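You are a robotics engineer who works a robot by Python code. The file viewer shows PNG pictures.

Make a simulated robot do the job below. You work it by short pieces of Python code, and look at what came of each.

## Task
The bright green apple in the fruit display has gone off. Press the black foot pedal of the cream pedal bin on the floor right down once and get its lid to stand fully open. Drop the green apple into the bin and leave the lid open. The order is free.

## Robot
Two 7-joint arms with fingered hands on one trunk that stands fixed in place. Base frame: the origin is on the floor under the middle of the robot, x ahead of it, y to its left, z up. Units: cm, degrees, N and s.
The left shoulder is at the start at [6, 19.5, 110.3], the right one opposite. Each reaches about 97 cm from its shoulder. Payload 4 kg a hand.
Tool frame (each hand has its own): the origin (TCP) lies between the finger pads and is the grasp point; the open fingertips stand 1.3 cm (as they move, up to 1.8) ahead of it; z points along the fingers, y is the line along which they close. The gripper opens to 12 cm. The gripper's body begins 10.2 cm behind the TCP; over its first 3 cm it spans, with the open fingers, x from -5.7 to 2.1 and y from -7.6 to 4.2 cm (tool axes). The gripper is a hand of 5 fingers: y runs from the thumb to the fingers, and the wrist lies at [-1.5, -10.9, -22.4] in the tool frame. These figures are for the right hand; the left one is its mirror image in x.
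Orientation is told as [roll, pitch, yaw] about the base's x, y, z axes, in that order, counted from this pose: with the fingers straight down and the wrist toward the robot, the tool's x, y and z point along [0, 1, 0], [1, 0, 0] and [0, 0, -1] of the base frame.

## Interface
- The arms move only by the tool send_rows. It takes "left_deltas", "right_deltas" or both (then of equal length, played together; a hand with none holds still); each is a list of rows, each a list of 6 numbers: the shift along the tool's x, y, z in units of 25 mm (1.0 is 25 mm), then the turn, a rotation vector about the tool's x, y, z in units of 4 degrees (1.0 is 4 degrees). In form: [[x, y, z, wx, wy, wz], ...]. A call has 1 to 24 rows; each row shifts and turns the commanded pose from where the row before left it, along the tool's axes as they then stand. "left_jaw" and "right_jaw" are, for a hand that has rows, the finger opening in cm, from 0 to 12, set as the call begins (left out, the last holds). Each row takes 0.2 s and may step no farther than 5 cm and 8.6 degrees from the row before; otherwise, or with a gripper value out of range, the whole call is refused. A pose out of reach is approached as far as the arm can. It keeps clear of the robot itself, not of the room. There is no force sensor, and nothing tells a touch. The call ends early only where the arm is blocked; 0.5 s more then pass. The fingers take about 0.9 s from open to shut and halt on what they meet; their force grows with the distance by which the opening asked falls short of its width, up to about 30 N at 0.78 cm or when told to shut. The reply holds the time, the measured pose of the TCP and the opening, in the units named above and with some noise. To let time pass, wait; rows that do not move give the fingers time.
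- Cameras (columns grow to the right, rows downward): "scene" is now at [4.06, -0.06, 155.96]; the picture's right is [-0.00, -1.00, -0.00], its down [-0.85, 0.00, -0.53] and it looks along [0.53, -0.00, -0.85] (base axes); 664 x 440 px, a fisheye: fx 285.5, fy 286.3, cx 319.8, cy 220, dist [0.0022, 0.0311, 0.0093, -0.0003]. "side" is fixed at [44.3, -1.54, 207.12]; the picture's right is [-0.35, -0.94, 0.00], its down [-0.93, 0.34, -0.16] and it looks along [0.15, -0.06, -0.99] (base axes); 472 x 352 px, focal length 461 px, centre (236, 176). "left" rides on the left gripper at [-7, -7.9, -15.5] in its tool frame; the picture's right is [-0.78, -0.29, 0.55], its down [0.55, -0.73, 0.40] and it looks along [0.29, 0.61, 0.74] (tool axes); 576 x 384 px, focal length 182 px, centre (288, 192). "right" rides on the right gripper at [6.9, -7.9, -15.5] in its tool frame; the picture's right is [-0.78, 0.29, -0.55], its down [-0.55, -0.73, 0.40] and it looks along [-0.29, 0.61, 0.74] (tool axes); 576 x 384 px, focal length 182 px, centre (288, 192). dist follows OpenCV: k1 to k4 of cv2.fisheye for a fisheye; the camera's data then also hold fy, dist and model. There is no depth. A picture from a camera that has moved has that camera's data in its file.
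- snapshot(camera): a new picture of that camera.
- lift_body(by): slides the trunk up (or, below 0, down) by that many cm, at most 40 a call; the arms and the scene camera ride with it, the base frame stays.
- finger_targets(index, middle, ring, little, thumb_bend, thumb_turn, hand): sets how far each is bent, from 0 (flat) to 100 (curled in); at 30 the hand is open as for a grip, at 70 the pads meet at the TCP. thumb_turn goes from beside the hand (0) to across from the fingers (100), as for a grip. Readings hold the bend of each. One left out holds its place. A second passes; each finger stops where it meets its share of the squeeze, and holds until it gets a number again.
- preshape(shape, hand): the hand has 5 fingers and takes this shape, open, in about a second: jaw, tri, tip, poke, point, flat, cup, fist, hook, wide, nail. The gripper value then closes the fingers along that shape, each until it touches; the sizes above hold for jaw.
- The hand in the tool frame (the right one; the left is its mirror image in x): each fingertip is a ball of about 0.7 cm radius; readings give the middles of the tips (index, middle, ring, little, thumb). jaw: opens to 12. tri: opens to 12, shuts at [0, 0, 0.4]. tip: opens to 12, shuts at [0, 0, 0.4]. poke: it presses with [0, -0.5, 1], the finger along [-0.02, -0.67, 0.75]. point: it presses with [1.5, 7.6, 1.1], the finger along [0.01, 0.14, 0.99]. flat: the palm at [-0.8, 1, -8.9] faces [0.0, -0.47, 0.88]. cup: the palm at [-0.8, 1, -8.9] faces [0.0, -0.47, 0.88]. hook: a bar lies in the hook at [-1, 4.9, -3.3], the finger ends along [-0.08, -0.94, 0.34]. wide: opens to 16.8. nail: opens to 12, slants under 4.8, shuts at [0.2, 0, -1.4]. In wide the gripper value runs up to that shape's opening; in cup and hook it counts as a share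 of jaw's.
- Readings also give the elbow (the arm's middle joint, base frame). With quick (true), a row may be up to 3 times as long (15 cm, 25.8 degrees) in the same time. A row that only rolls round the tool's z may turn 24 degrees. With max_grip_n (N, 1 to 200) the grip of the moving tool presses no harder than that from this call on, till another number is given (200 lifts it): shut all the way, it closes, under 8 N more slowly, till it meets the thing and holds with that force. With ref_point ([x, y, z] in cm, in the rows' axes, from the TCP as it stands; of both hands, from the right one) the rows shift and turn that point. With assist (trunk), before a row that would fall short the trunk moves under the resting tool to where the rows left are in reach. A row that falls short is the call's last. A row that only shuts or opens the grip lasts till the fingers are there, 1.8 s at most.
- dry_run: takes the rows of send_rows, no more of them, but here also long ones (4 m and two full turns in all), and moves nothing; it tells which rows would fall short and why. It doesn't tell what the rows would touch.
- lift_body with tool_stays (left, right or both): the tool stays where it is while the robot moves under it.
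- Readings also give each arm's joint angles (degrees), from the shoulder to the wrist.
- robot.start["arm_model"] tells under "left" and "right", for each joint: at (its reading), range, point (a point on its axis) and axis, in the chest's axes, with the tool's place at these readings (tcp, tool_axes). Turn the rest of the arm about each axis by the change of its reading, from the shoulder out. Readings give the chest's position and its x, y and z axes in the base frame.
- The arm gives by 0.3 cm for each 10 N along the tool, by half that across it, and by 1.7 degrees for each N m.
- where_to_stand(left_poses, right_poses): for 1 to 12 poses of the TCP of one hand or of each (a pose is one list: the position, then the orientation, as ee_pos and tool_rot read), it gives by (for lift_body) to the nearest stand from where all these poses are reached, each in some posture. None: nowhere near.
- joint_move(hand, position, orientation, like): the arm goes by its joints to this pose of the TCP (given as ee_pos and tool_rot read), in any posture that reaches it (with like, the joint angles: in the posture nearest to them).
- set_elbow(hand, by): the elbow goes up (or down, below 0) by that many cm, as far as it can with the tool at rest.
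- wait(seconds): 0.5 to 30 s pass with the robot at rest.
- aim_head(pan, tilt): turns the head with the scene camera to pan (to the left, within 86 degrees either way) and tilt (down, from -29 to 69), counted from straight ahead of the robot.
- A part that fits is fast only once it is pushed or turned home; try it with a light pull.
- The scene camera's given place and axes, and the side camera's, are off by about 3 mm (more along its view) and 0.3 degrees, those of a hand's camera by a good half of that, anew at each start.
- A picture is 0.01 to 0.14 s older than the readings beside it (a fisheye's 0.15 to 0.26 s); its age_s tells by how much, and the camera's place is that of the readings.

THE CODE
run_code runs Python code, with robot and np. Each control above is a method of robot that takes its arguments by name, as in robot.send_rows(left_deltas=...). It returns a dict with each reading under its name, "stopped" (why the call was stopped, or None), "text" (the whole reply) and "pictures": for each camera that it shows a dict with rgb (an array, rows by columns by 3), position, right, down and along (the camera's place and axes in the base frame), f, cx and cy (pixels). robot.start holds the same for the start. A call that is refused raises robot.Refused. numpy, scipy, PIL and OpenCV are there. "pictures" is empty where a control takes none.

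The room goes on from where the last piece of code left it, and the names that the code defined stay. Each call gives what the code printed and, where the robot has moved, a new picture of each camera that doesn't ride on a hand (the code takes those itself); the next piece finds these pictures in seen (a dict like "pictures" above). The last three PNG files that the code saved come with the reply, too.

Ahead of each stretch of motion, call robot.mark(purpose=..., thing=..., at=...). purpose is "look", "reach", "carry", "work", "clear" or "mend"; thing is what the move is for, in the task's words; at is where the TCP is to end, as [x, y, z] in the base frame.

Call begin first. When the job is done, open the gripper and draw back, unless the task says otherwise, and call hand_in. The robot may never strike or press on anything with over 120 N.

Request:
begin()

```text
The code runs in /workdir/runs/start0.
t: 0.0
left_ee_pos: [59.91, 21.87, 116.44]
left_tool_rot: [0.0, 0.1, 0.0]
left_opening: 11.96
left_shape: jaw
left_bend: [30.0, 30.0, 30.0, 30.0, 30.0, 97.0]
left_fingertips: [[-0.58, 6.73, 0.53], [1.09, 6.69, 0.5], [2.73, 6.82, 0.03], [4.3, 6.92, -1.76], [0.02, -6.71, 0.27]]
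left_joint angles: [-18.1, 5.9, -3.5, 107.0, -39.8, 40.0, 32.9]
left_elbow: [12.88, 29.75, 143.47]
right_ee_pos: [50.39, -30.21, 121.93]
right_tool_rot: [0.0, 0.1, -0.1]
right_opening: 11.96
right_shape: jaw
right_bend: [30.0, 30.0, 30.0, 30.0, 30.0, 97.0]
right_fingertips: [[0.6, 6.68, 0.53], [-1.13, 6.74, 0.5], [-2.78, 6.8, -0.02], [-4.32, 6.88, -1.75], [0.0, -6.67, 0.18]]
right_joint angles: [3.0, -10.9, 11.2, 110.0, -26.3, 47.6, 14.0]
right_elbow: [2.99, -30.66, 143.92]
trunk travel left (down, up): [-52.5, 6.5]
chest position: [0.18, -0.03, 110.29]
chest axes: [[1.0, 0.0, -0.0012], [0.0, 1.0, 0.0002], [0.0012, -0.0002, 1.0]]
head pan, tilt: [-0.3, 58.2]
at 0 s; pictures: scene, side
```

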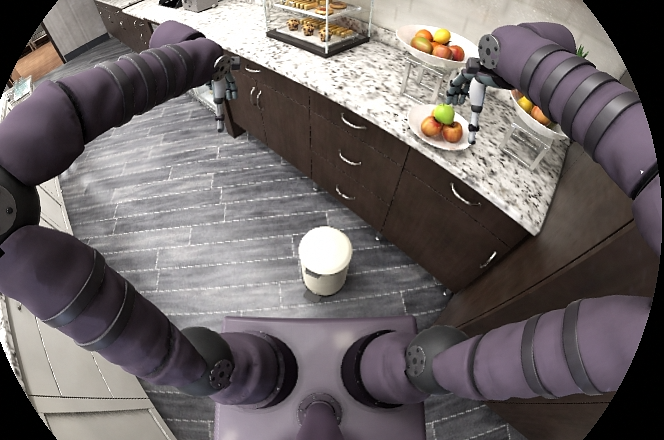

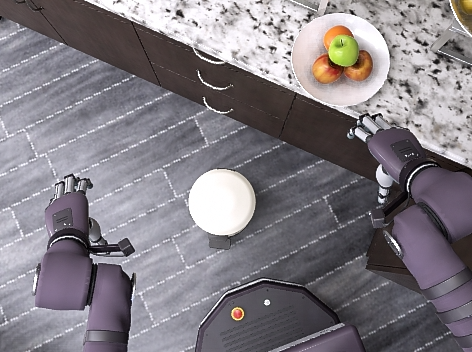

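```python
from PIL import Image
import cv2, json
S=robot.start
for k,v in S.items():
    if k not in('pictures','text'): print(k,v)
for n,p in S['pictures'].items():
    print(n,{k:v for k,v in p.items() if k!='rgb'})
sc=S['pictures']['scene']; sd=S['pictures']['side']
def crop(p,box,s,name):
    im=Image.fromarray(np.asarray(p['rgb']).astype(np.uint8)).crop(box)
    im=im.resize((im.width*s,im.height*s),Image.BICUBIC); im.save(name)
crop(sc,(280,210,380,320),8,'a.png')
crop(sd,(170,150,280,270),8,'b.png')
crop(sd,(280,0,400,120),8,'c.png')
```

```text
stopped None
t 0.0
left_ee_pos [59.91, 21.87, 116.44]
left_tool_rot [0.0, 0.1, 0.0]
left_opening 11.96
left_shape jaw
left_bend [30.0, 30.0, 30.0, 30.0, 30.0, 97.0]
left_fingertips [[-0.58, 6.73, 0.53], [1.09, 6.69, 0.5], [2.73, 6.82, 0.03], [4.3, 6.92, -1.76], [0.02, -6.71, 0.27]]
left_joint angles [-18.1, 5.9, -3.5, 107.0, -39.8, 40.0, 32.9]
left_elbow [12.88, 29.75, 143.47]
right_ee_pos [50.39, -30.21, 121.93]
right_tool_rot [0.0, 0.1, -0.1]
right_opening 11.96
right_shape jaw
right_bend [30.0, 30.0, 30.0, 30.0, 30.0, 97.0]
right_fingertips [[0.6, 6.68, 0.53], [-1.13, 6.74, 0.5], [-2.78, 6.8, -0.02], [-4.32, 6.88, -1.75], [0.0, -6.67, 0.18]]
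right_joint angles [3.0, -10.9, 11.2, 110.0, -26.3, 47.6, 14.0]
right_elbow [2.99, -30.66, 143.92]
trunk travel left (down, up) [-52.5, 6.5]
chest position [0.18, -0.03, 110.29]
chest axes [[1.0, 0.0, -0.0012], [0.0, 1.0, 0.0002], [0.0012, -0.0002, 1.0]]
head pan, tilt [-0.3, 58.2]
arm_model {'left': {'at': [-18.11, 5.9, -3.54, 107.01, -39.84, 40.0, 32.9], 'range': [[-129.0, 129.0], [-84.0, 118.0], [-147.0, 147.0], [2.0, 147.0], [-164.0, 164.0], [-115.0, 115.0], [-172.0, 172.0]], 'point': [[5.88, 13.78, -15.58], [5.86, 19.48, 0.03], [6.89, 22.77, 10.03], [12.89, 29.43, 33.31], [24.4, 26.3, 33.47], [48.68, 23.35, 28.72], [52.9, 23.35, 23.14]], 'axis': [[-0.0012, 0.343, 0.9393], [0.3113, 0.8928, -0.3257], [-0.0966, -0.3112, -0.9454], [0.2523, 0.9112, -0.3257], [-0.8925, 0.3492, 0.2856], [0.4333, 0.8397, 0.3273], [-0.603, 0.0002, 0.7978]], 'slides': [False, False, False, False, False, False, False], 'tcp': [59.57, 21.84, 6.37], 'tool_axes': [[0.0, 1.0, -0.0002], [1.0, 0.0, 0.0014], [0.0014, -0.0002, -1.0]]}, 'right': {'at': [3.0, -10.94, 11.18, 110.04, -26.26, 47.62, 13.98], 'range': [[-129.0, 129.0], [-84.0, 118.0], [-147.0, 147.0], [2.0, 147.0], [-164.0, 164.0], [-115.0, 115.0], [-172.0, 172.0]], 'point': [[5.88, -13.75, -15.57], [5.86, -19.45, 0.04], [3.85, -22.9, 9.82], [2.81, -30.71, 33.49], [14.46, -29.75, 35.87], [39.24, -31.75, 34.27], [43.46, -31.75, 28.69]], 'axis': [[0.0012, 0.3428, -0.9394], [0.0519, 0.9381, 0.3424], [-0.1907, -0.3272, 0.9255], [-0.1392, 0.9423, 0.3044], [0.9783, 0.1786, -0.1055], [-0.1928, 0.9703, -0.1458], [0.6029, 0.0, -0.7978]], 'slides': [False, False, False, False, False, False, False], 'tcp': [50.13, -30.26, 11.92], 'tool_axes': [[-0.0001, 1.0, -0.0001], [1.0, 0.0001, 0.0014], [0.0014, -0.0001, -1.0]]}}
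scene {'position': array([ 4.0600e+00, -6.0000e-02,  1.5596e+02]), 'right': array([-4.4e-03, -1.0e+00, -1.0e-04]), 'down': array([-0.8507,  0.0038, -0.5257]), 'along': array([ 0.5257, -0.0022, -0.8507]), 'f': 285.5, 'cx': 319.8, 'cy': 220.0, 'fy': 286.3, 'dist': array([ 0.0022,  0.0311,  0.0093, -0.0003]), 'model': 'fisheye', 'age_s': 0.218}
right {'position': array([ 42.52, -23.24, 137.54]), 'right': array([ 0.2919, -0.7846,  0.5469]), 'down': array([-0.7355, -0.5497, -0.396 ]), 'along': array([ 0.6113, -0.2867, -0.7376]), 'f': 182.4, 'cx': 288.0, 'cy': 192.0, 'age_s': 0.037}
left {'position': array([ 51.84,  15.03, 131.96]), 'right': array([-0.2912, -0.7852, -0.5465]), 'down': array([-0.7352,  0.5491, -0.3973]), 'along': array([ 0.6121,  0.2861, -0.7372]), 'f': 182.4, 'cx': 288.0, 'cy': 192.0, 'age_s': 0.037}
side {'position': array([ 44.3 ,  -1.54, 207.12]), 'right': array([-0.3476, -0.9376,  0.    ]), 'down': array([-0.9257,  0.3432, -0.1592]), 'along': array([ 0.1492, -0.0553, -0.9873]), 'f': 460.9, 'cx': 236.0, 'cy': 176.0, 'age_s': 0.059}
at 0 s; pictures: a.png, b.png, c.png
```

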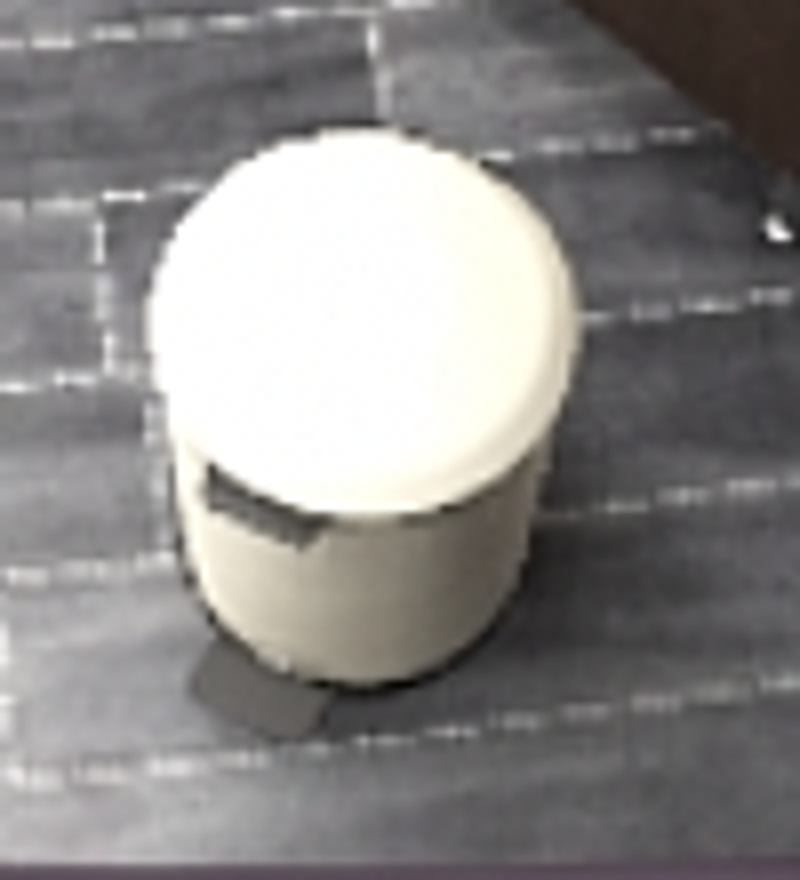

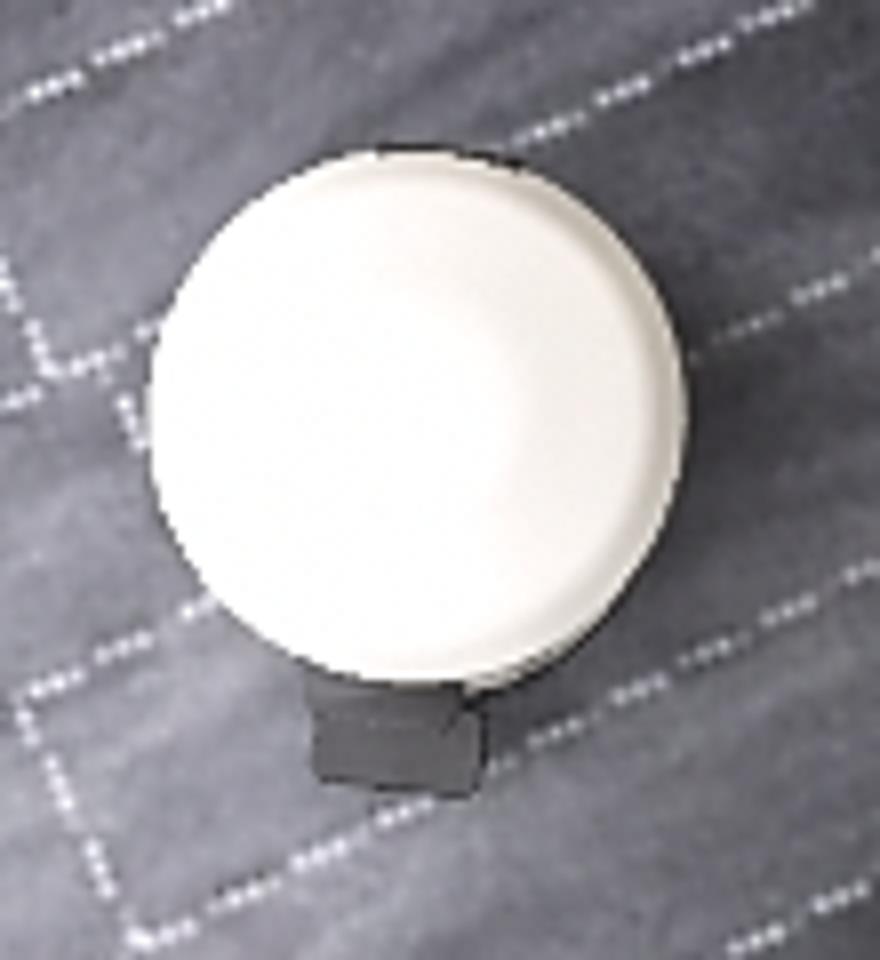

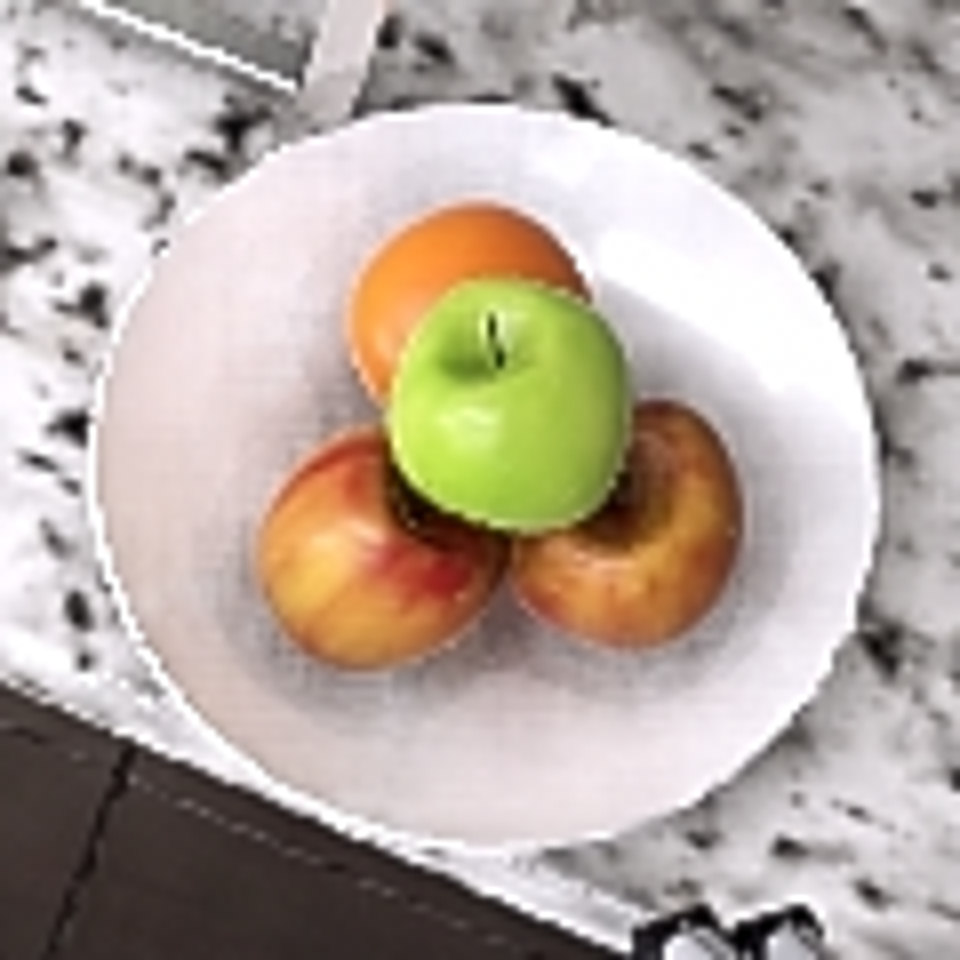

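```python
from scipy.spatial.transform import Rotation as Rot
from scipy.optimize import least_squares
def ray(p,u,v):
    if p.get('model')=='fisheye':
        K=np.array([[p['f'],0,p['cx']],[0,p['fy'],p['cy']],[0,0,1.]])
        x=(u-p['cx'])/p['f']; y=(v-p['cy'])/p['fy']; r=np.hypot(x,y); k=p['dist']; th=r
        for i in range(30):
            th=r/(1+k[0]*th**2+k[1]*th**4+k[2]*th**6+k[3]*th**8)
        d=np.array([x/r*np.sin(th),y/r*np.sin(th),np.cos(th)]) if r>1e-9 else np.array([0,0,1.])
    else:
        d=np.array([(u-p['cx'])/p['f'],(v-p['cy'])/p['f'],1.])
    d=d[0]*np.array(p['right'])+d[1]*np.array(p['down'])+d[2]*np.array(p['along'])
    return np.array(p['position'],float),d/np.linalg.norm(d)
def proj(p,X):
    X=np.array(X,float)-np.array(p['position']); x,y,z=X@np.array(p['right']),X@np.array(p['down']),X@np.array(p['along'])
    if p.get('model')=='fisheye':
        r=np.hypot(x,y); th=np.arctan2(r,z); k=p['dist']; t=th*(1+k[0]*th**2+k[1]*th**4+k[2]*th**6+k[3]*th**8)
        return np.array([p['cx']+p['f']*t*x/r,p['cy']+p['fy']*t*y/r])
    return np.array([p['cx']+p['f']*x/z,p['cy']+p['f']*y/z])
def onz(p,u,v,z):
    o,d=ray(p,u,v); return o+d*(z-o[2])/d[2]
def tri(*obs):
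    A=np.zeros((3,3));b=np.zeros(3);R=[]
    for p,u,v in obs:
        o,d=ray(p,u,v);M=np.eye(3)-np.outer(d,d);A+=M;b+=M@o;R.append((o,M))
    X=np.linalg.solve(A,b);return X.round(2),[round(float(np.linalg.norm(M@(X-o))),2) for o,M in R]
np.set_printoptions(precision=2,suppress=True)
A=lambda x,y:(sc,280+x/8-.5,210+y/8-.5)
B=lambda x,y:(sd,170+x/8-.5,150+y/8-.5)
print('lid',tri(A(365,322),B(418,415)))
print('pedal L',tri(A(187,692),B(313,778)))
print('pedal R',tri(A(300,745),B(482,800)))
print('tab L',tri(A(200,500),B(312,712)))
print('tab R',tri(A(305,548),B(452,730)))
print('apple',tri((sc,443.5,113),(sd,280+510/8-.5,405/8-.5)))
for z in(0,2,4,6):
    print(z,onz(*B(313,778),z),onz(*B(482,800),z),onz(*A(187,692),z),onz(*A(300,745),z))
crop(S['pictures']['left'],(0,0,576,384),2,'a.png')
crop(S['pictures']['right'],(0,0,576,384),2,'b.png')
crop(sc,(0,0,664,440),2,'c.png')
```

```text
lid (array([63.34, -2.84, 33.09]), [0.0, 0.0])
pedal L (array([49.95,  9.25,  1.1 ]), [0.02, 0.02])
pedal R (array([45.57,  1.11,  3.04]), [0.2, 0.2])
tab L (array([51.95,  6.68, 33.2 ]), [0.09, 0.09])
tab R (array([48.89,  0.74, 33.53]), [0.0, 0.0])
apple (array([ 80.36, -42.61, 101.24]), [0.13, 0.13])
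0 [49.98  9.32  0.  ] [45.59  0.94  0.  ] [50.28  9.29  0.  ] [46.4   1.34  0.  ]
2 [49.93  9.22  2.  ] [45.57  0.92  2.  ] [49.68  9.17  2.  ] [45.85  1.32  2.  ]
4 [49.87  9.11  4.  ] [45.56  0.9   4.  ] [49.09  9.05  4.  ] [45.31  1.3   4.  ]
6 [49.82  9.01  6.  ] [45.55  0.87  6.  ] [48.5   8.93  6.  ] [44.77  1.28  6.  ]
at 0 s; pictures: a.png, b.png, c.png
```

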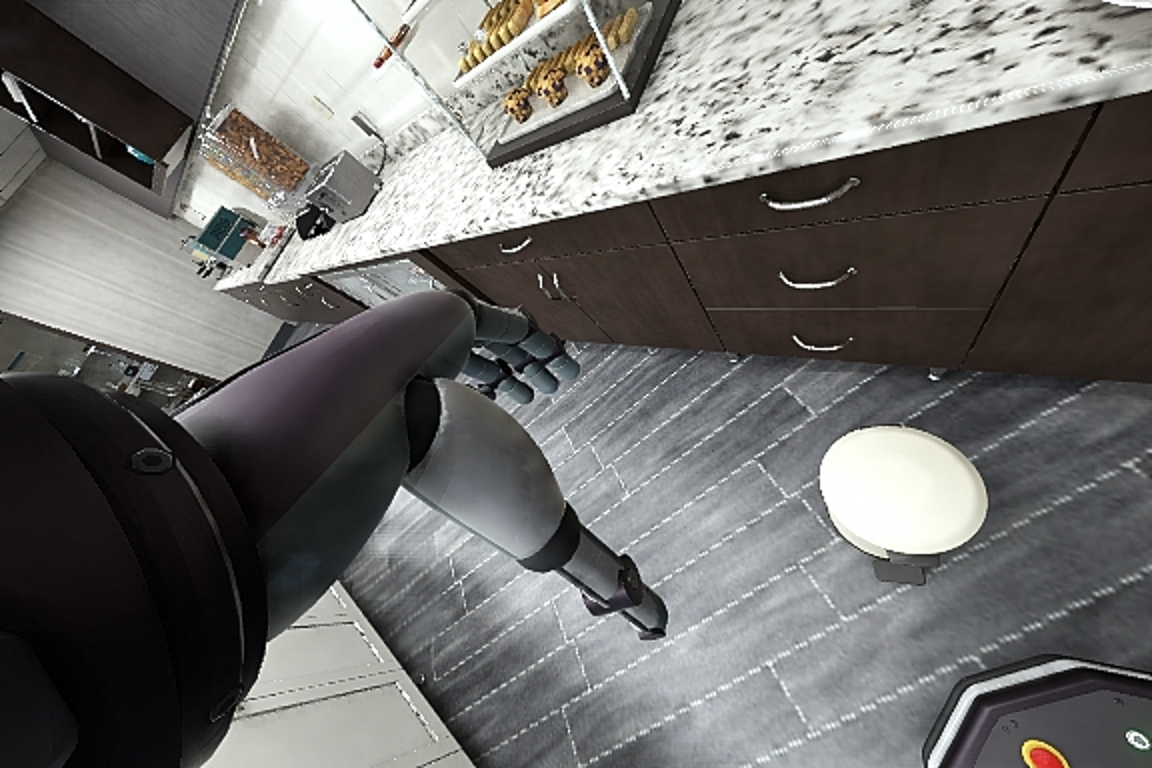

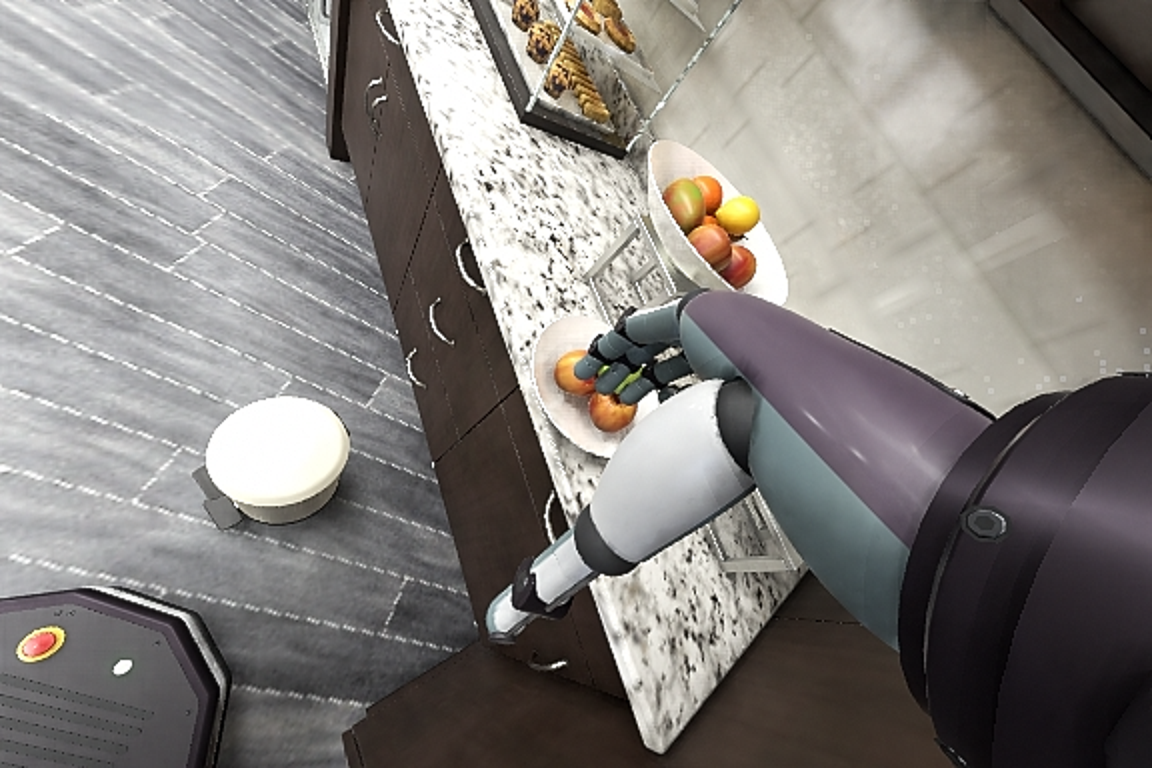

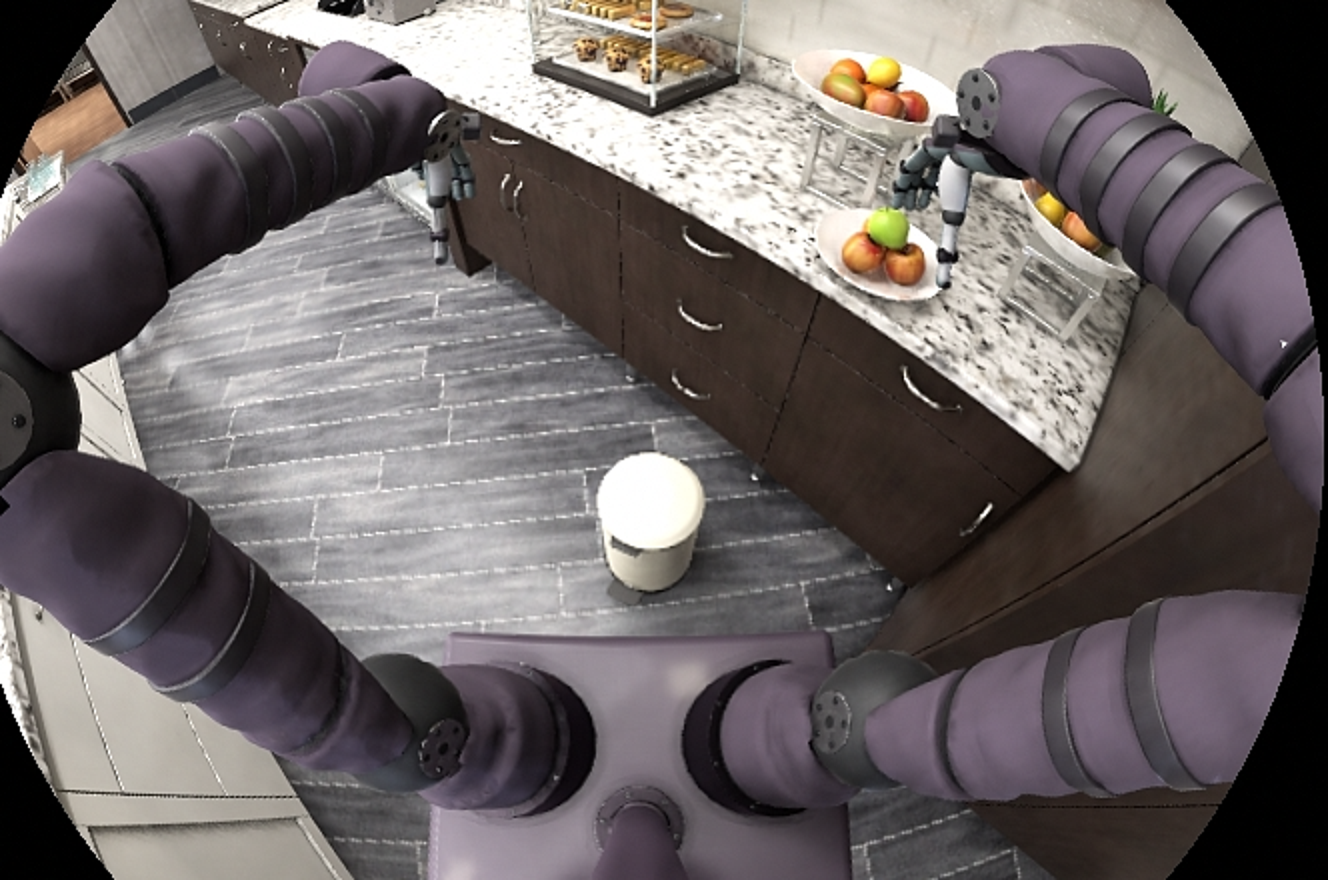

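```python
L0=S['pictures']['left'];R0=S['pictures']['right']
crop(L0,(400,200,505,305),9,'a.png')
crop(R0,(85,185,190,275),9,'b.png')
crop(sc,(400,80,490,170),10,'c.png')
```

```text
at 0 s; pictures: a.png, b.png, c.png
```

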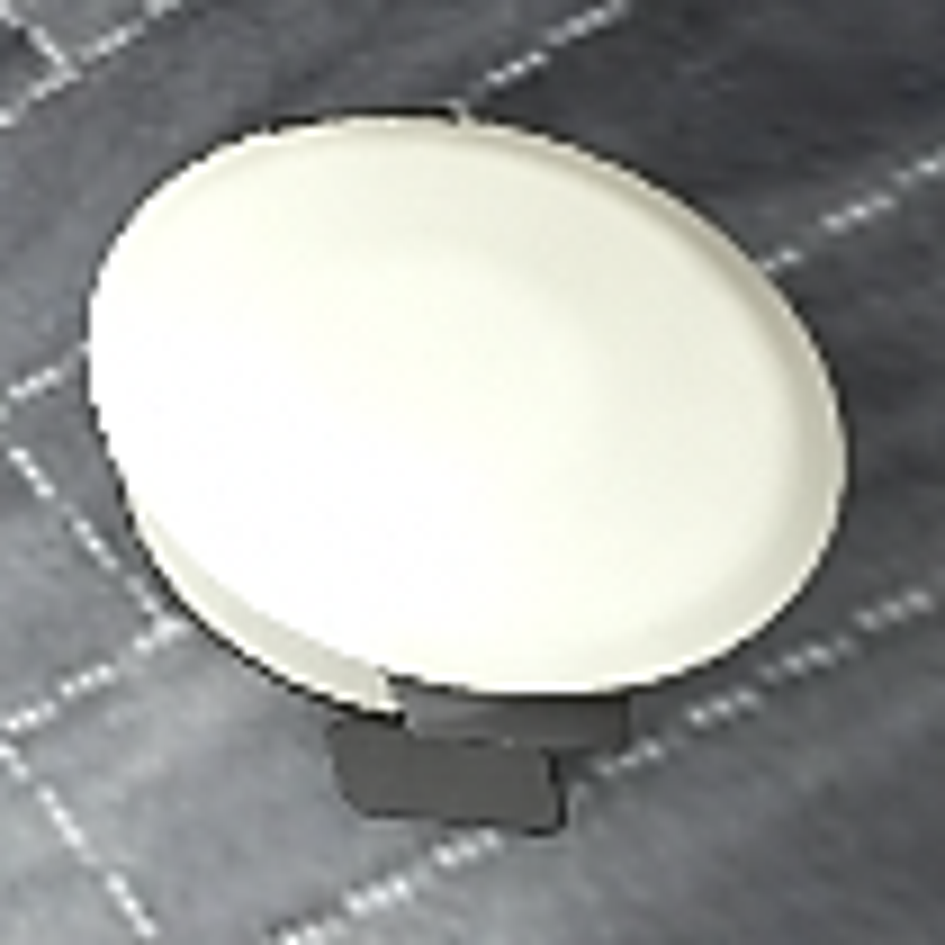

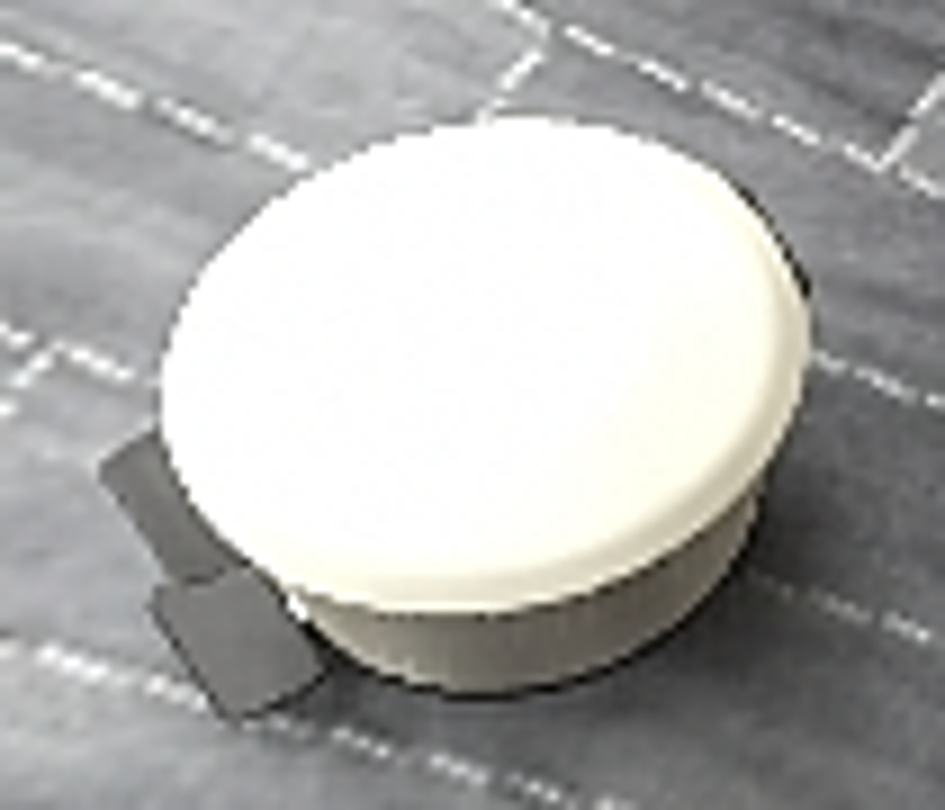

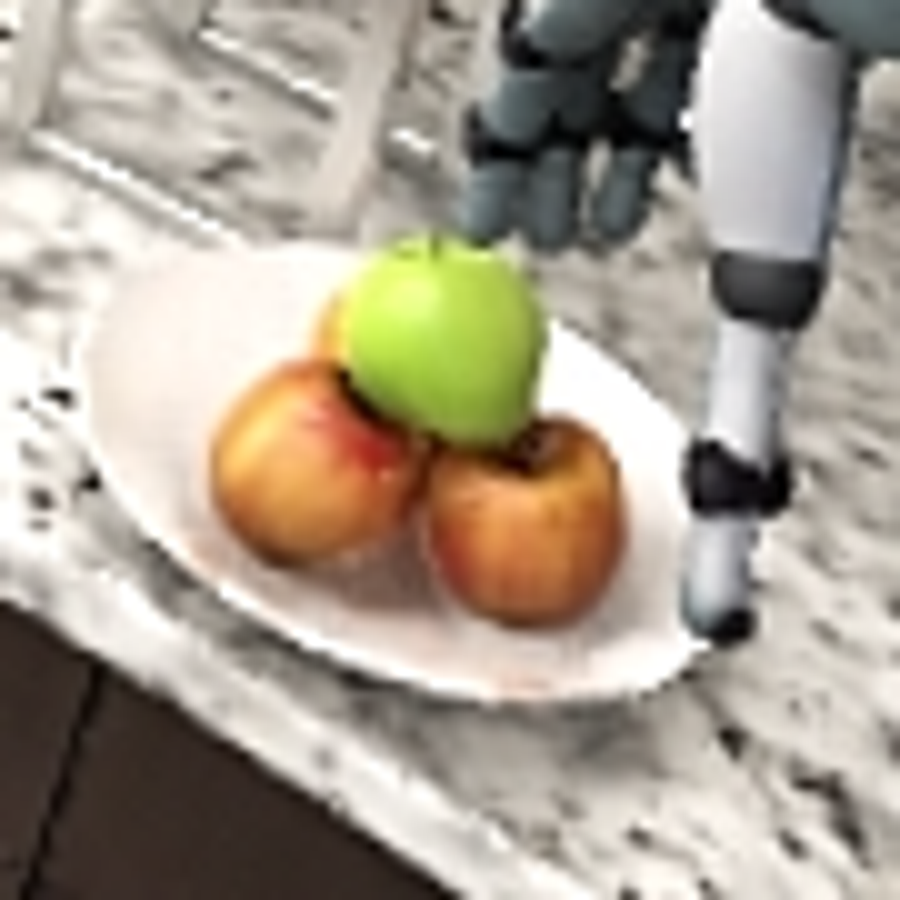

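```python
Lp=lambda x,y:(L0,400+x/9-.5,200+y/9-.5)
Rp=lambda x,y:(R0,85+x/9-.5,185+y/9-.5)
C=lambda x,y:(sc,400+x/10-.5,80+y/10-.5)
D=lambda x,y:(sd,280+x/8-.5,y/8-.5)
print('pedal L',tri(A(187,692),B(313,778),Lp(352,815),Rp(148,600)))
print('pedal R',tri(A(300,745),B(482,800),Lp(565,835),Rp(230,720)))
print('tab L',tri(A(200,500),B(312,712),Lp(408,735),Rp(98,468)))
print('tab R',tri(A(305,548),B(452,730),Lp(628,748),Rp(175,585)))
print('green',tri(C(443,342),D(510,405)))
print('redL',tri(C(318,462),D(383,548)))
print('redR',tri(C(525,520),D(628,525)))
print('dia',245/8/461*np.linalg.norm(np.array([80.4,-42.6,101.2])-sd['position'])*.95)
# counter
print('counter corner',tri((sc,535.5,235),(R0,330,376)))
for uv in[(410,143),(310,90),(535,235),(570,142)]: print('counter edge z90',onz(sc,*uv,90))
print('cab floor',[onz(sc,*uv,0) for uv in[(452,293),(432,325),(380,238),(313,183)]])
print('cab floor R',[onz(R0,*uv,0) for uv in[(172,367),(240,322),(184,353)]])
print('cab side',[onz(sd,*uv,0) for uv in[(366,268),(373,232),(472,280)]])
print('base',tri((sd,237,314),(R0,20.5,322),(L0,522,378)))
for z in(20,25,30): print(z,[onz(sd,*uv,z) for uv in[(197,330),(228,290),(266,278),(303,285),(340,320)]])
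print('base corner', tri((sd,228,290),(L0,480,338)),tri((sd,303,285),(R0,95,303)))
for uv in [(170+150/8,150+415/8),(170+688/8,150+415/8),(170+418/8,150+150/8),(170+418/8,150+685/8)]: print(onz(sd,uv[0]-.5,uv[1]-.5,32.5))
```

```text
pedal L (array([49.68,  9.05,  2.15]), [0.12, 0.3, 0.23, 0.2])
pedal R (array([45.63,  1.08,  3.38]), [0.27, 0.19, 0.19, 0.16])
tab L (array([51.83,  6.66, 33.67]), [0.1, 0.14, 0.19, 0.24])
tab R (array([48.79,  0.7 , 34.49]), [0.24, 0.08, 0.37, 0.24])
green (array([ 80.47, -42.81, 100.88]), [0.07, 0.07])
redL (array([ 79.  , -39.  ,  96.26]), [0.07, 0.07])
redR (array([ 77.11, -46.63,  95.98]), [0.12, 0.12])
dia 7.522600568929156
counter corner (array([ 39.55, -71.1 ,  89.19]), [0.71, 0.71])
counter edge z90 [ 76.22 -31.89  90.  ]
counter edge z90 [108.39   3.58  90.  ]
counter edge z90 [ 38.89 -69.    90.  ]
counter edge z90 [  87.95 -119.91   90.  ]
cab floor [array([ 48.54, -79.86,   0.  ]), array([ 30.34, -63.79,  -0.  ]), array([ 87.02, -38.2 ,   0.  ]), array([130.92,   4.18,   0.  ])]
cab floor R [array([ 16.24, -52.82,   0.  ]), array([ 43.73, -79.02,   0.  ]), array([ 22.43, -55.15,   0.  ])]
cab side [array([ 17.14, -52.6 ,   0.  ]), array([ 30.6 , -61.68,   0.  ]), array([ -3.81, -94.24,   0.  ])]
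base (array([21.71,  6.03, 24.76]), [0.44, 0.3, 0.55])
20 [array([20.8 , 23.41, 20.  ]), array([30.86,  6.82, 20.  ]), array([29.97, -8.93, 20.  ]), array([ 22.35, -21.7 ,  20.  ]), array([  4.88, -30.34,  20.  ])]
25 [array([21.42, 22.74, 25.  ]), array([31.22,  6.6 , 25.  ]), array([30.36, -8.73, 25.  ]), array([ 22.93, -21.16,  25.  ]), array([  5.94, -29.57,  25.  ])]
30 [array([22.05, 22.07, 30.  ]), array([31.58,  6.37, 30.  ]), array([30.74, -8.53, 30.  ]), array([ 23.52, -20.62,  30.  ]), array([  6.99, -28.81,  30.  ])]
base corner (array([29.97,  7.34,  6.44]), [0.12, 0.12]) (array([ 33.49, -15.36,  82.02]), [3.86, 3.86])
[67.83  9.11 32.5 ]
[ 58.94 -14.88  32.5 ]
[75.43 -7.23 32.5 ]
[51.44  1.53 32.5 ]
at 0 s; pictures: none, as the robot has not moved
```

```python
R00=np.array([[0,1,0],[1,0,0],[0,0,-1.]]).T
def RM(rpy): return Rot.from_euler('xyz',rpy,degrees=True).as_matrix()@R00
def RPY(R): return Rot.from_matrix(R@R00.T).as_euler('xyz',degrees=True)
last=dict(S)
def pose(h): return np.array(last[h+'_ee_pos'],float),RM(last[h+'_tool_rot'])
def show(r):
    global last
    last={**last,**r}
    for k in r:
        if k not in('pictures','text','arm_model','chest axes'): print(' ',k,r[k])
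def path(p0,R0_,pts,R1,n,ease=True):
    # Bezier curve through control points pts (last = end); orientation slerped; n rows
    P=[np.array(p0,float)]+[np.array(p,float) for p in pts]
    def bez(t):
        Q=list(P)
        while len(Q)>1: Q=[(1-t)*a+t*b for a,b in zip(Q[:-1],Q[1:])]
        return Q[0]
    T=np.linspace(0,1,400);X=np.array([bez(t) for t in T]);s=np.r_[0,np.cumsum(np.linalg.norm(np.diff(X,axis=0),axis=1))]
    w=np.ones(n)
    if ease and n>=5: w[0]=w[-1]=.45; w[1]=w[-2]=.8
    u=np.cumsum(w)/w.sum(); rv=Rot.from_matrix(R0_.T@R1).as_rotvec()
    return [(bez(np.interp(a*s[-1],s,T)) if s[-1]>1e-6 else P[0],R0_@Rot.from_rotvec(rv*a).as_matrix()) for a in u]
def rows(p,R,poses):
    out=[]
    for q,Q in poses:
        d=R.T@(q-p); w=Rot.from_matrix(R.T@Q).as_rotvec(degrees=True)
        out.append([float(v) for v in np.r_[d/2.5,w/4]]); p,R=q,Q
    return out
def mx(rs):
    a=np.array(rs);return np.linalg.norm(a[:,:3],axis=1).max()*2.5,np.linalg.norm(a[:,3:],axis=1).max()*4
for z in (94,95,96,97): print('orange',onz(*D(470,322),z), (proj(sc,onz(*D(470,322),z))-[400,80]+.5)*10)
print('lemon',tri((sc,441.5,36),(R0,369,107.5)),'red',tri((sc,456.5,53),(R0,368,133)),'mango',tri((sc,422,45),(R0,342,101)))
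print('right bowl lemon',tri((sc,524,104),(sd,468,8)))
p,R=pose('right')
G=np.array([80.45,-42.7,101.0]); Rg=RM([0,-15,-10])
pre=G-Rg[:,2]*11
ps=path(p,R,[[66,-38,120],pre],Rg,10)+path(pre,Rg,[G],Rg,5)
rs=rows(p,R,ps);print(mx(rs))
print(robot.dry_run(right_deltas=rs)['text'])
```

```text
orange [ 85.9  -45.42  94.  ] [411.75 402.72]
orange [ 85.53 -45.04  95.  ] [412.82 387.4 ]
orange [ 85.16 -44.65  96.  ] [413.89 371.8 ]
orange [ 84.79 -44.26  97.  ] [414.96 355.92]
lemon (array([106.94, -45.79, 118.87]), [0.17, 0.17]) red (array([ 94.74, -47.45, 117.79]), [0.0, 0.0]) mango (array([100.48, -36.51, 116.76]), [0.19, 0.19])
right bowl lemon (array([ 75.91, -68.16, 112.59]), [0.25, 0.25])
(np.float64(3.7458008112406453), np.float64(2.1223861361105802))
every row is in reach
right fingertips at the last pose, as now bent (base frame): [[87.0, -43.2, 102.5], [86.7, -44.9, 102.5], [86.4, -46.6, 103.0], [85.8, -48.0, 104.8], [74.1, -41.6, 99.3]]
at 0 s; pictures: scene, side
```

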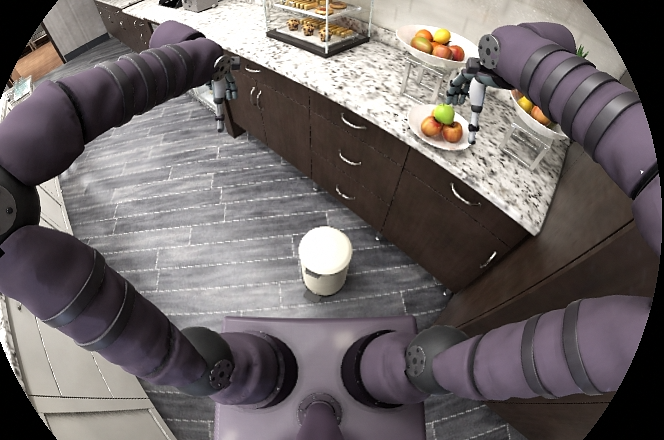

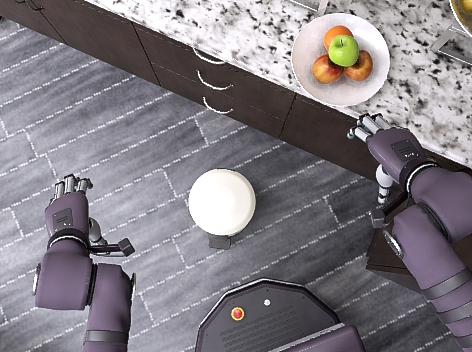

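```python
crop(sc,(385,10,505,130),8,'a.png')
crop(R0,(285,60,405,180),8,'b.png')
crop(sd,(260,0,472,110),5,'c.png')
```

```text
at 0 s; pictures: a.png, b.png, c.png
```

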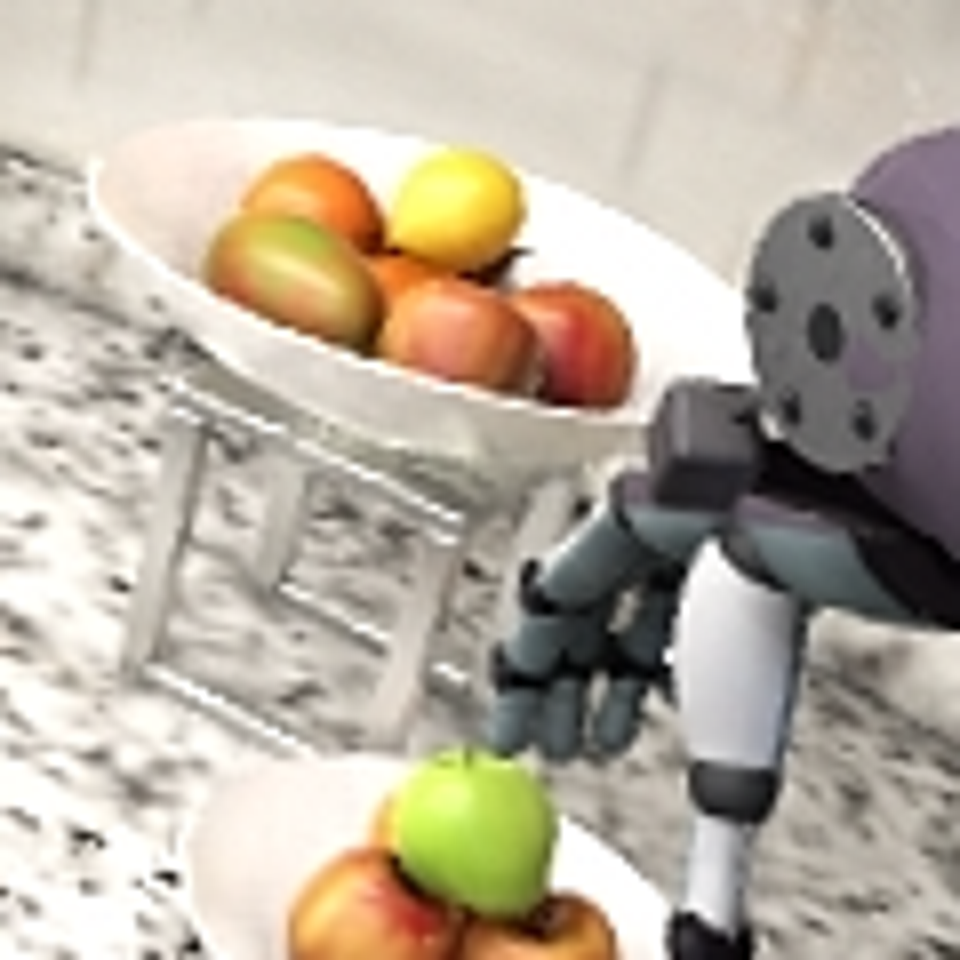

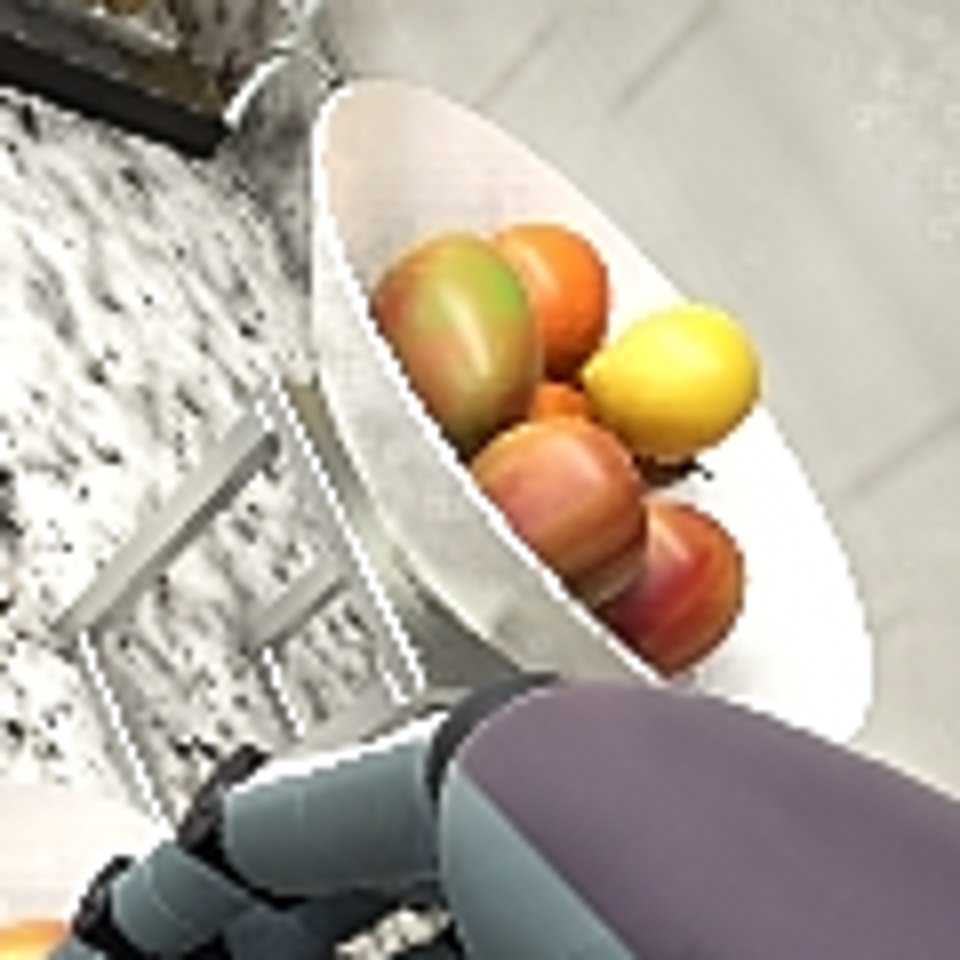

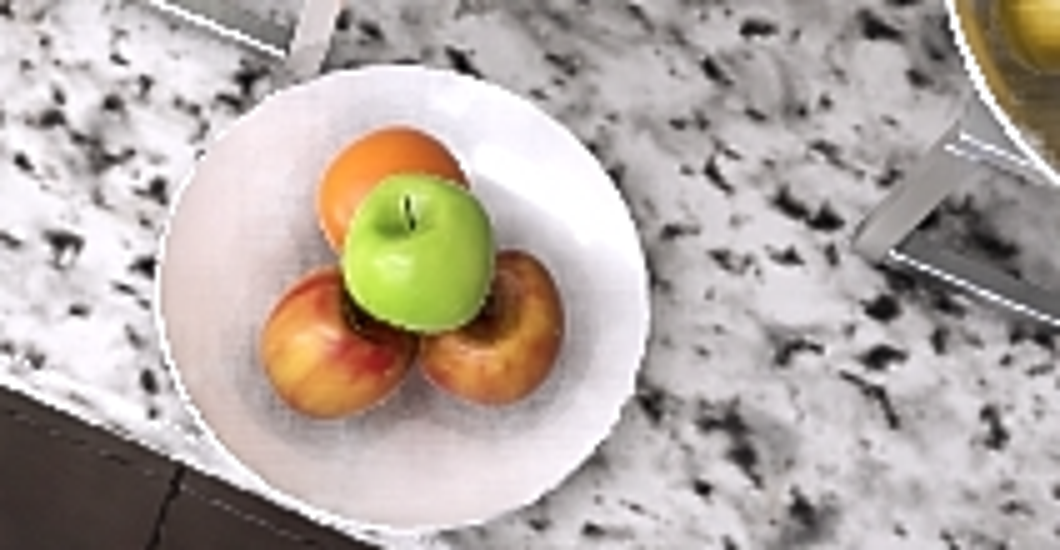

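```python
E=lambda x,y:(sc,385+x/8-.5,10+y/8-.5); F=lambda x,y:(R0,285+x/8-.5,60+y/8-.5)
obs=[E(*a) for a in[(90,185),(130,135),(250,120),(400,135),(560,185),(700,265),(130,245),(230,310),(380,365),(520,402),(640,420)]]+[F(*a) for a in[(315,140),(370,80),(470,115),(600,220),(780,420),(850,560),(872,680),(345,270),(400,380),(500,520),(650,670)]]
def res(q):
    return [np.hypot(*(onz(*o,q[2])[:2]-q[:2]))-q[3] for o in obs]
f=least_squares(res,[103,-45,116,16]);print(f.x,np.abs(f.fun).max())
print('stand top near corner',tri(E(460,520),F(420,690)),'stand top left',tri(E(175,385),F(270,385)),'foot',tri(E(130,670),F(65,625)))
print('stand foot near',onz(sd,260+290/5,75/5,89.5))
print('right bowl rim',[onz(sd,260+x/5,y/5,114) for x,y in[(948,10),(985,100),(1058,185)]])
```

```text
[103.39 -43.96 118.09  16.09] 1.2263217510340674
stand top near corner (array([ 95.03, -44.67, 108.21]), [0.04, 0.04]) stand top left (array([106.2 , -33.59, 108.07]), [0.05, 0.05]) foot (array([105.23, -34.01,  92.01]), [0.17, 0.17])
stand foot near [ 96.15 -44.71  89.5 ]
right bowl rim [array([ 78.2 , -63.75, 114.  ]), array([ 73.81, -63.5 , 114.  ]), array([ 69.15, -64.8 , 114.  ])]
at 0 s; pictures: none, as the robot has not moved
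```

```python
p,R=pose('right')
pre=np.array([76.0,-41.9,110.0])
robot.mark(purpose='reach',thing='green apple',at=[80.4,-42.7,101.0])
rs=rows(p,R,path(p,R,[[66,-38,117],pre],Rg,10));print(mx(rs))
r=robot.send_rows(right_deltas=rs,right_jaw=10.8);show(r)
r=robot.snapshot(camera='right');R1=r['pictures']['right']
crop(R1,(0,0,576,384),2,'a.png')
print(proj(R1,G))
```

```text
(np.float64(3.6112901701279583), np.float64(2.1223861361105802))
  stopped None
  t 3.4
  left_ee_pos [59.93, 21.83, 116.47]
  left_tool_rot [0.0, 0.1, 0.0]
  left_opening 11.96
  left_shape jaw
  left_bend [30.0, 30.0, 30.0, 30.0, 30.0, 97.0]
  left_fingertips [[-0.58, 6.73, 0.53], [1.09, 6.69, 0.5], [2.73, 6.82, 0.03], [4.3, 6.92, -1.76], [0.02, -6.71, 0.27]]
  left_joint angles [-18.2, 5.8, -3.5, 107.0, -39.8, 40.1, 32.9]
  left_elbow [13.11, 29.72, 143.68]
  right_ee_pos [75.87, -41.94, 110.25]
  right_tool_rot [-0.1, -14.9, -9.7]
  right_opening 10.76
  right_shape jaw
  right_bend [34.0, 34.0, 34.0, 34.0, 33.0, 97.0]
  right_fingertips [[0.61, 6.03, 0.44], [-1.09, 6.04, 0.55], [-2.73, 6.18, -0.05], [-4.36, 6.54, -1.53], [-0.04, -6.19, 0.27]]
  right_joint angles [7.7, 25.9, -2.2, 85.5, -44.8, 16.1, 28.3]
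  right_elbow [24.56, -32.34, 137.66]
  right joints allow a turn about the tool's z of [100.0, -70.0]
  trunk travel left (down, up) [-52.5, 6.5]
  chest position [0.12, -0.05, 110.28]
  head pan, tilt [-0.3, 58.2]
[250.93 235.42]
at 3 s; pictures: scene, side, a.png
```

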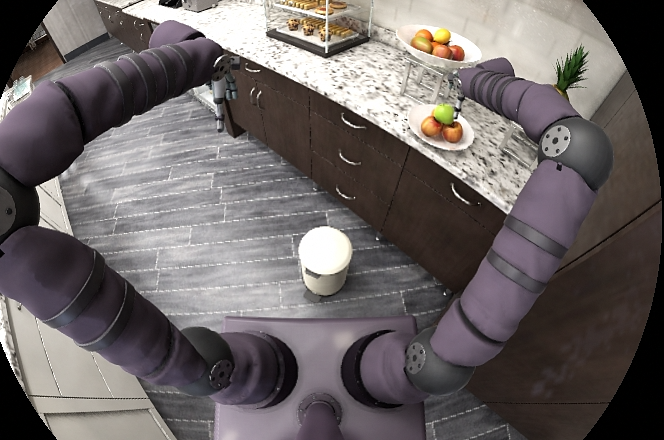

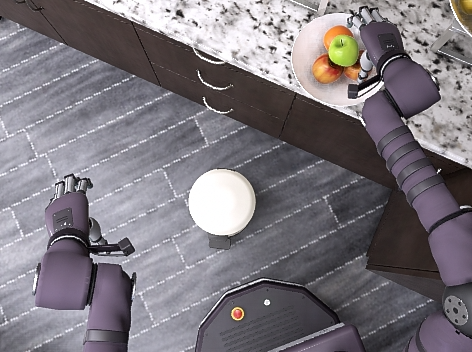

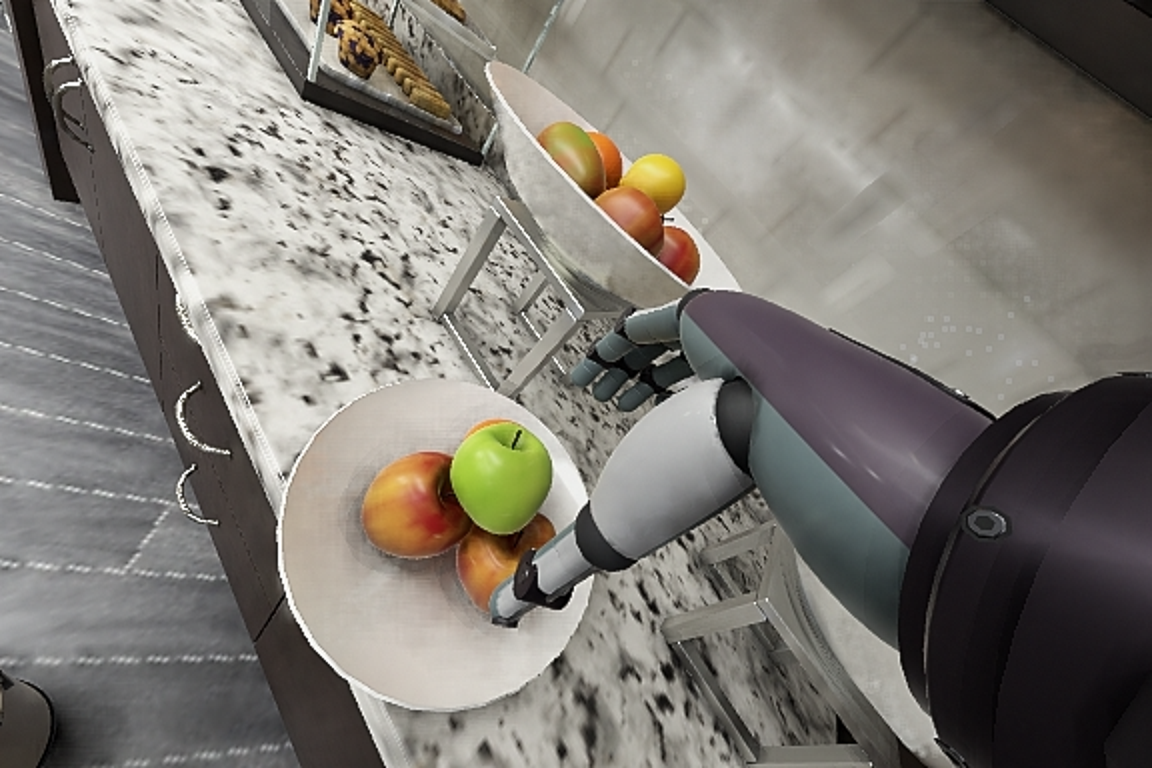

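```python
def green(p,near,rad):
    im=np.asarray(p['rgb']).astype(np.uint8);h=cv2.cvtColor(im,cv2.COLOR_RGB2HSV)
    m=((h[...,0]>30)&(h[...,0]<55)&(h[...,1]>70)&(h[...,2]>50))
    yy,xx=np.mgrid[:m.shape[0],:m.shape[1]];m&=np.hypot(xx-near[0],yy-near[1])<rad
    n,l,st,c=cv2.connectedComponentsWithStats(m.astype(np.uint8));i=1+np.argmax(st[1:,4])
    hull=cv2.convexHull(np.argwhere(l==i)[:,::-1].astype(np.int32));mm=np.zeros(m.shape,np.uint8);cv2.fillConvexPoly(mm,hull,1)
    pts=np.argwhere(mm)[:,::-1];return pts.mean(0),np.sqrt(len(pts)/np.pi)
o=[]
for p,rad in((R1,40),(sd,22),(sc,16)):
    c,rr=green(p,proj(p,G),rad);o.append((p,*c));d=(G-p['position'])@p['along'];print(c,rr,2*rr*d/p['f'])
print(tri(*o),tri(o[0],o[1]),tri(o[0],o[2]),tri(o[1],o[2]))
print('redL',tri(C(318,462),D(383,548),(R1,209,252.5)),'stem base',tri(D(497,362),(R1,256.5,223)))
crop(R1,(170,190,300,320),7,'a.png')
```

```text
[250.44 238.01] 26.001734523957655 7.740508239863305
[343.61  50.57] 15.378694529593743 7.503628690871589
[444.43 112.88] 10.249012754438885 6.246800413072681
(array([ 79.96, -42.59, 101.5 ]), [0.24, 0.15, 0.1]) (array([ 80.55, -43.12, 100.19]), [0.06, 0.06]) (array([ 79.29, -42.2 , 102.1 ]), [0.01, 0.01]) (array([ 80.1 , -42.66, 101.52]), [0.01, 0.01])
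redL (array([ 78.68, -38.83,  96.44]), [0.07, 0.28, 0.32]) stem base (array([ 80.91, -42.02, 103.59]), [0.04, 0.04])
at 3 s; pictures: a.png
```

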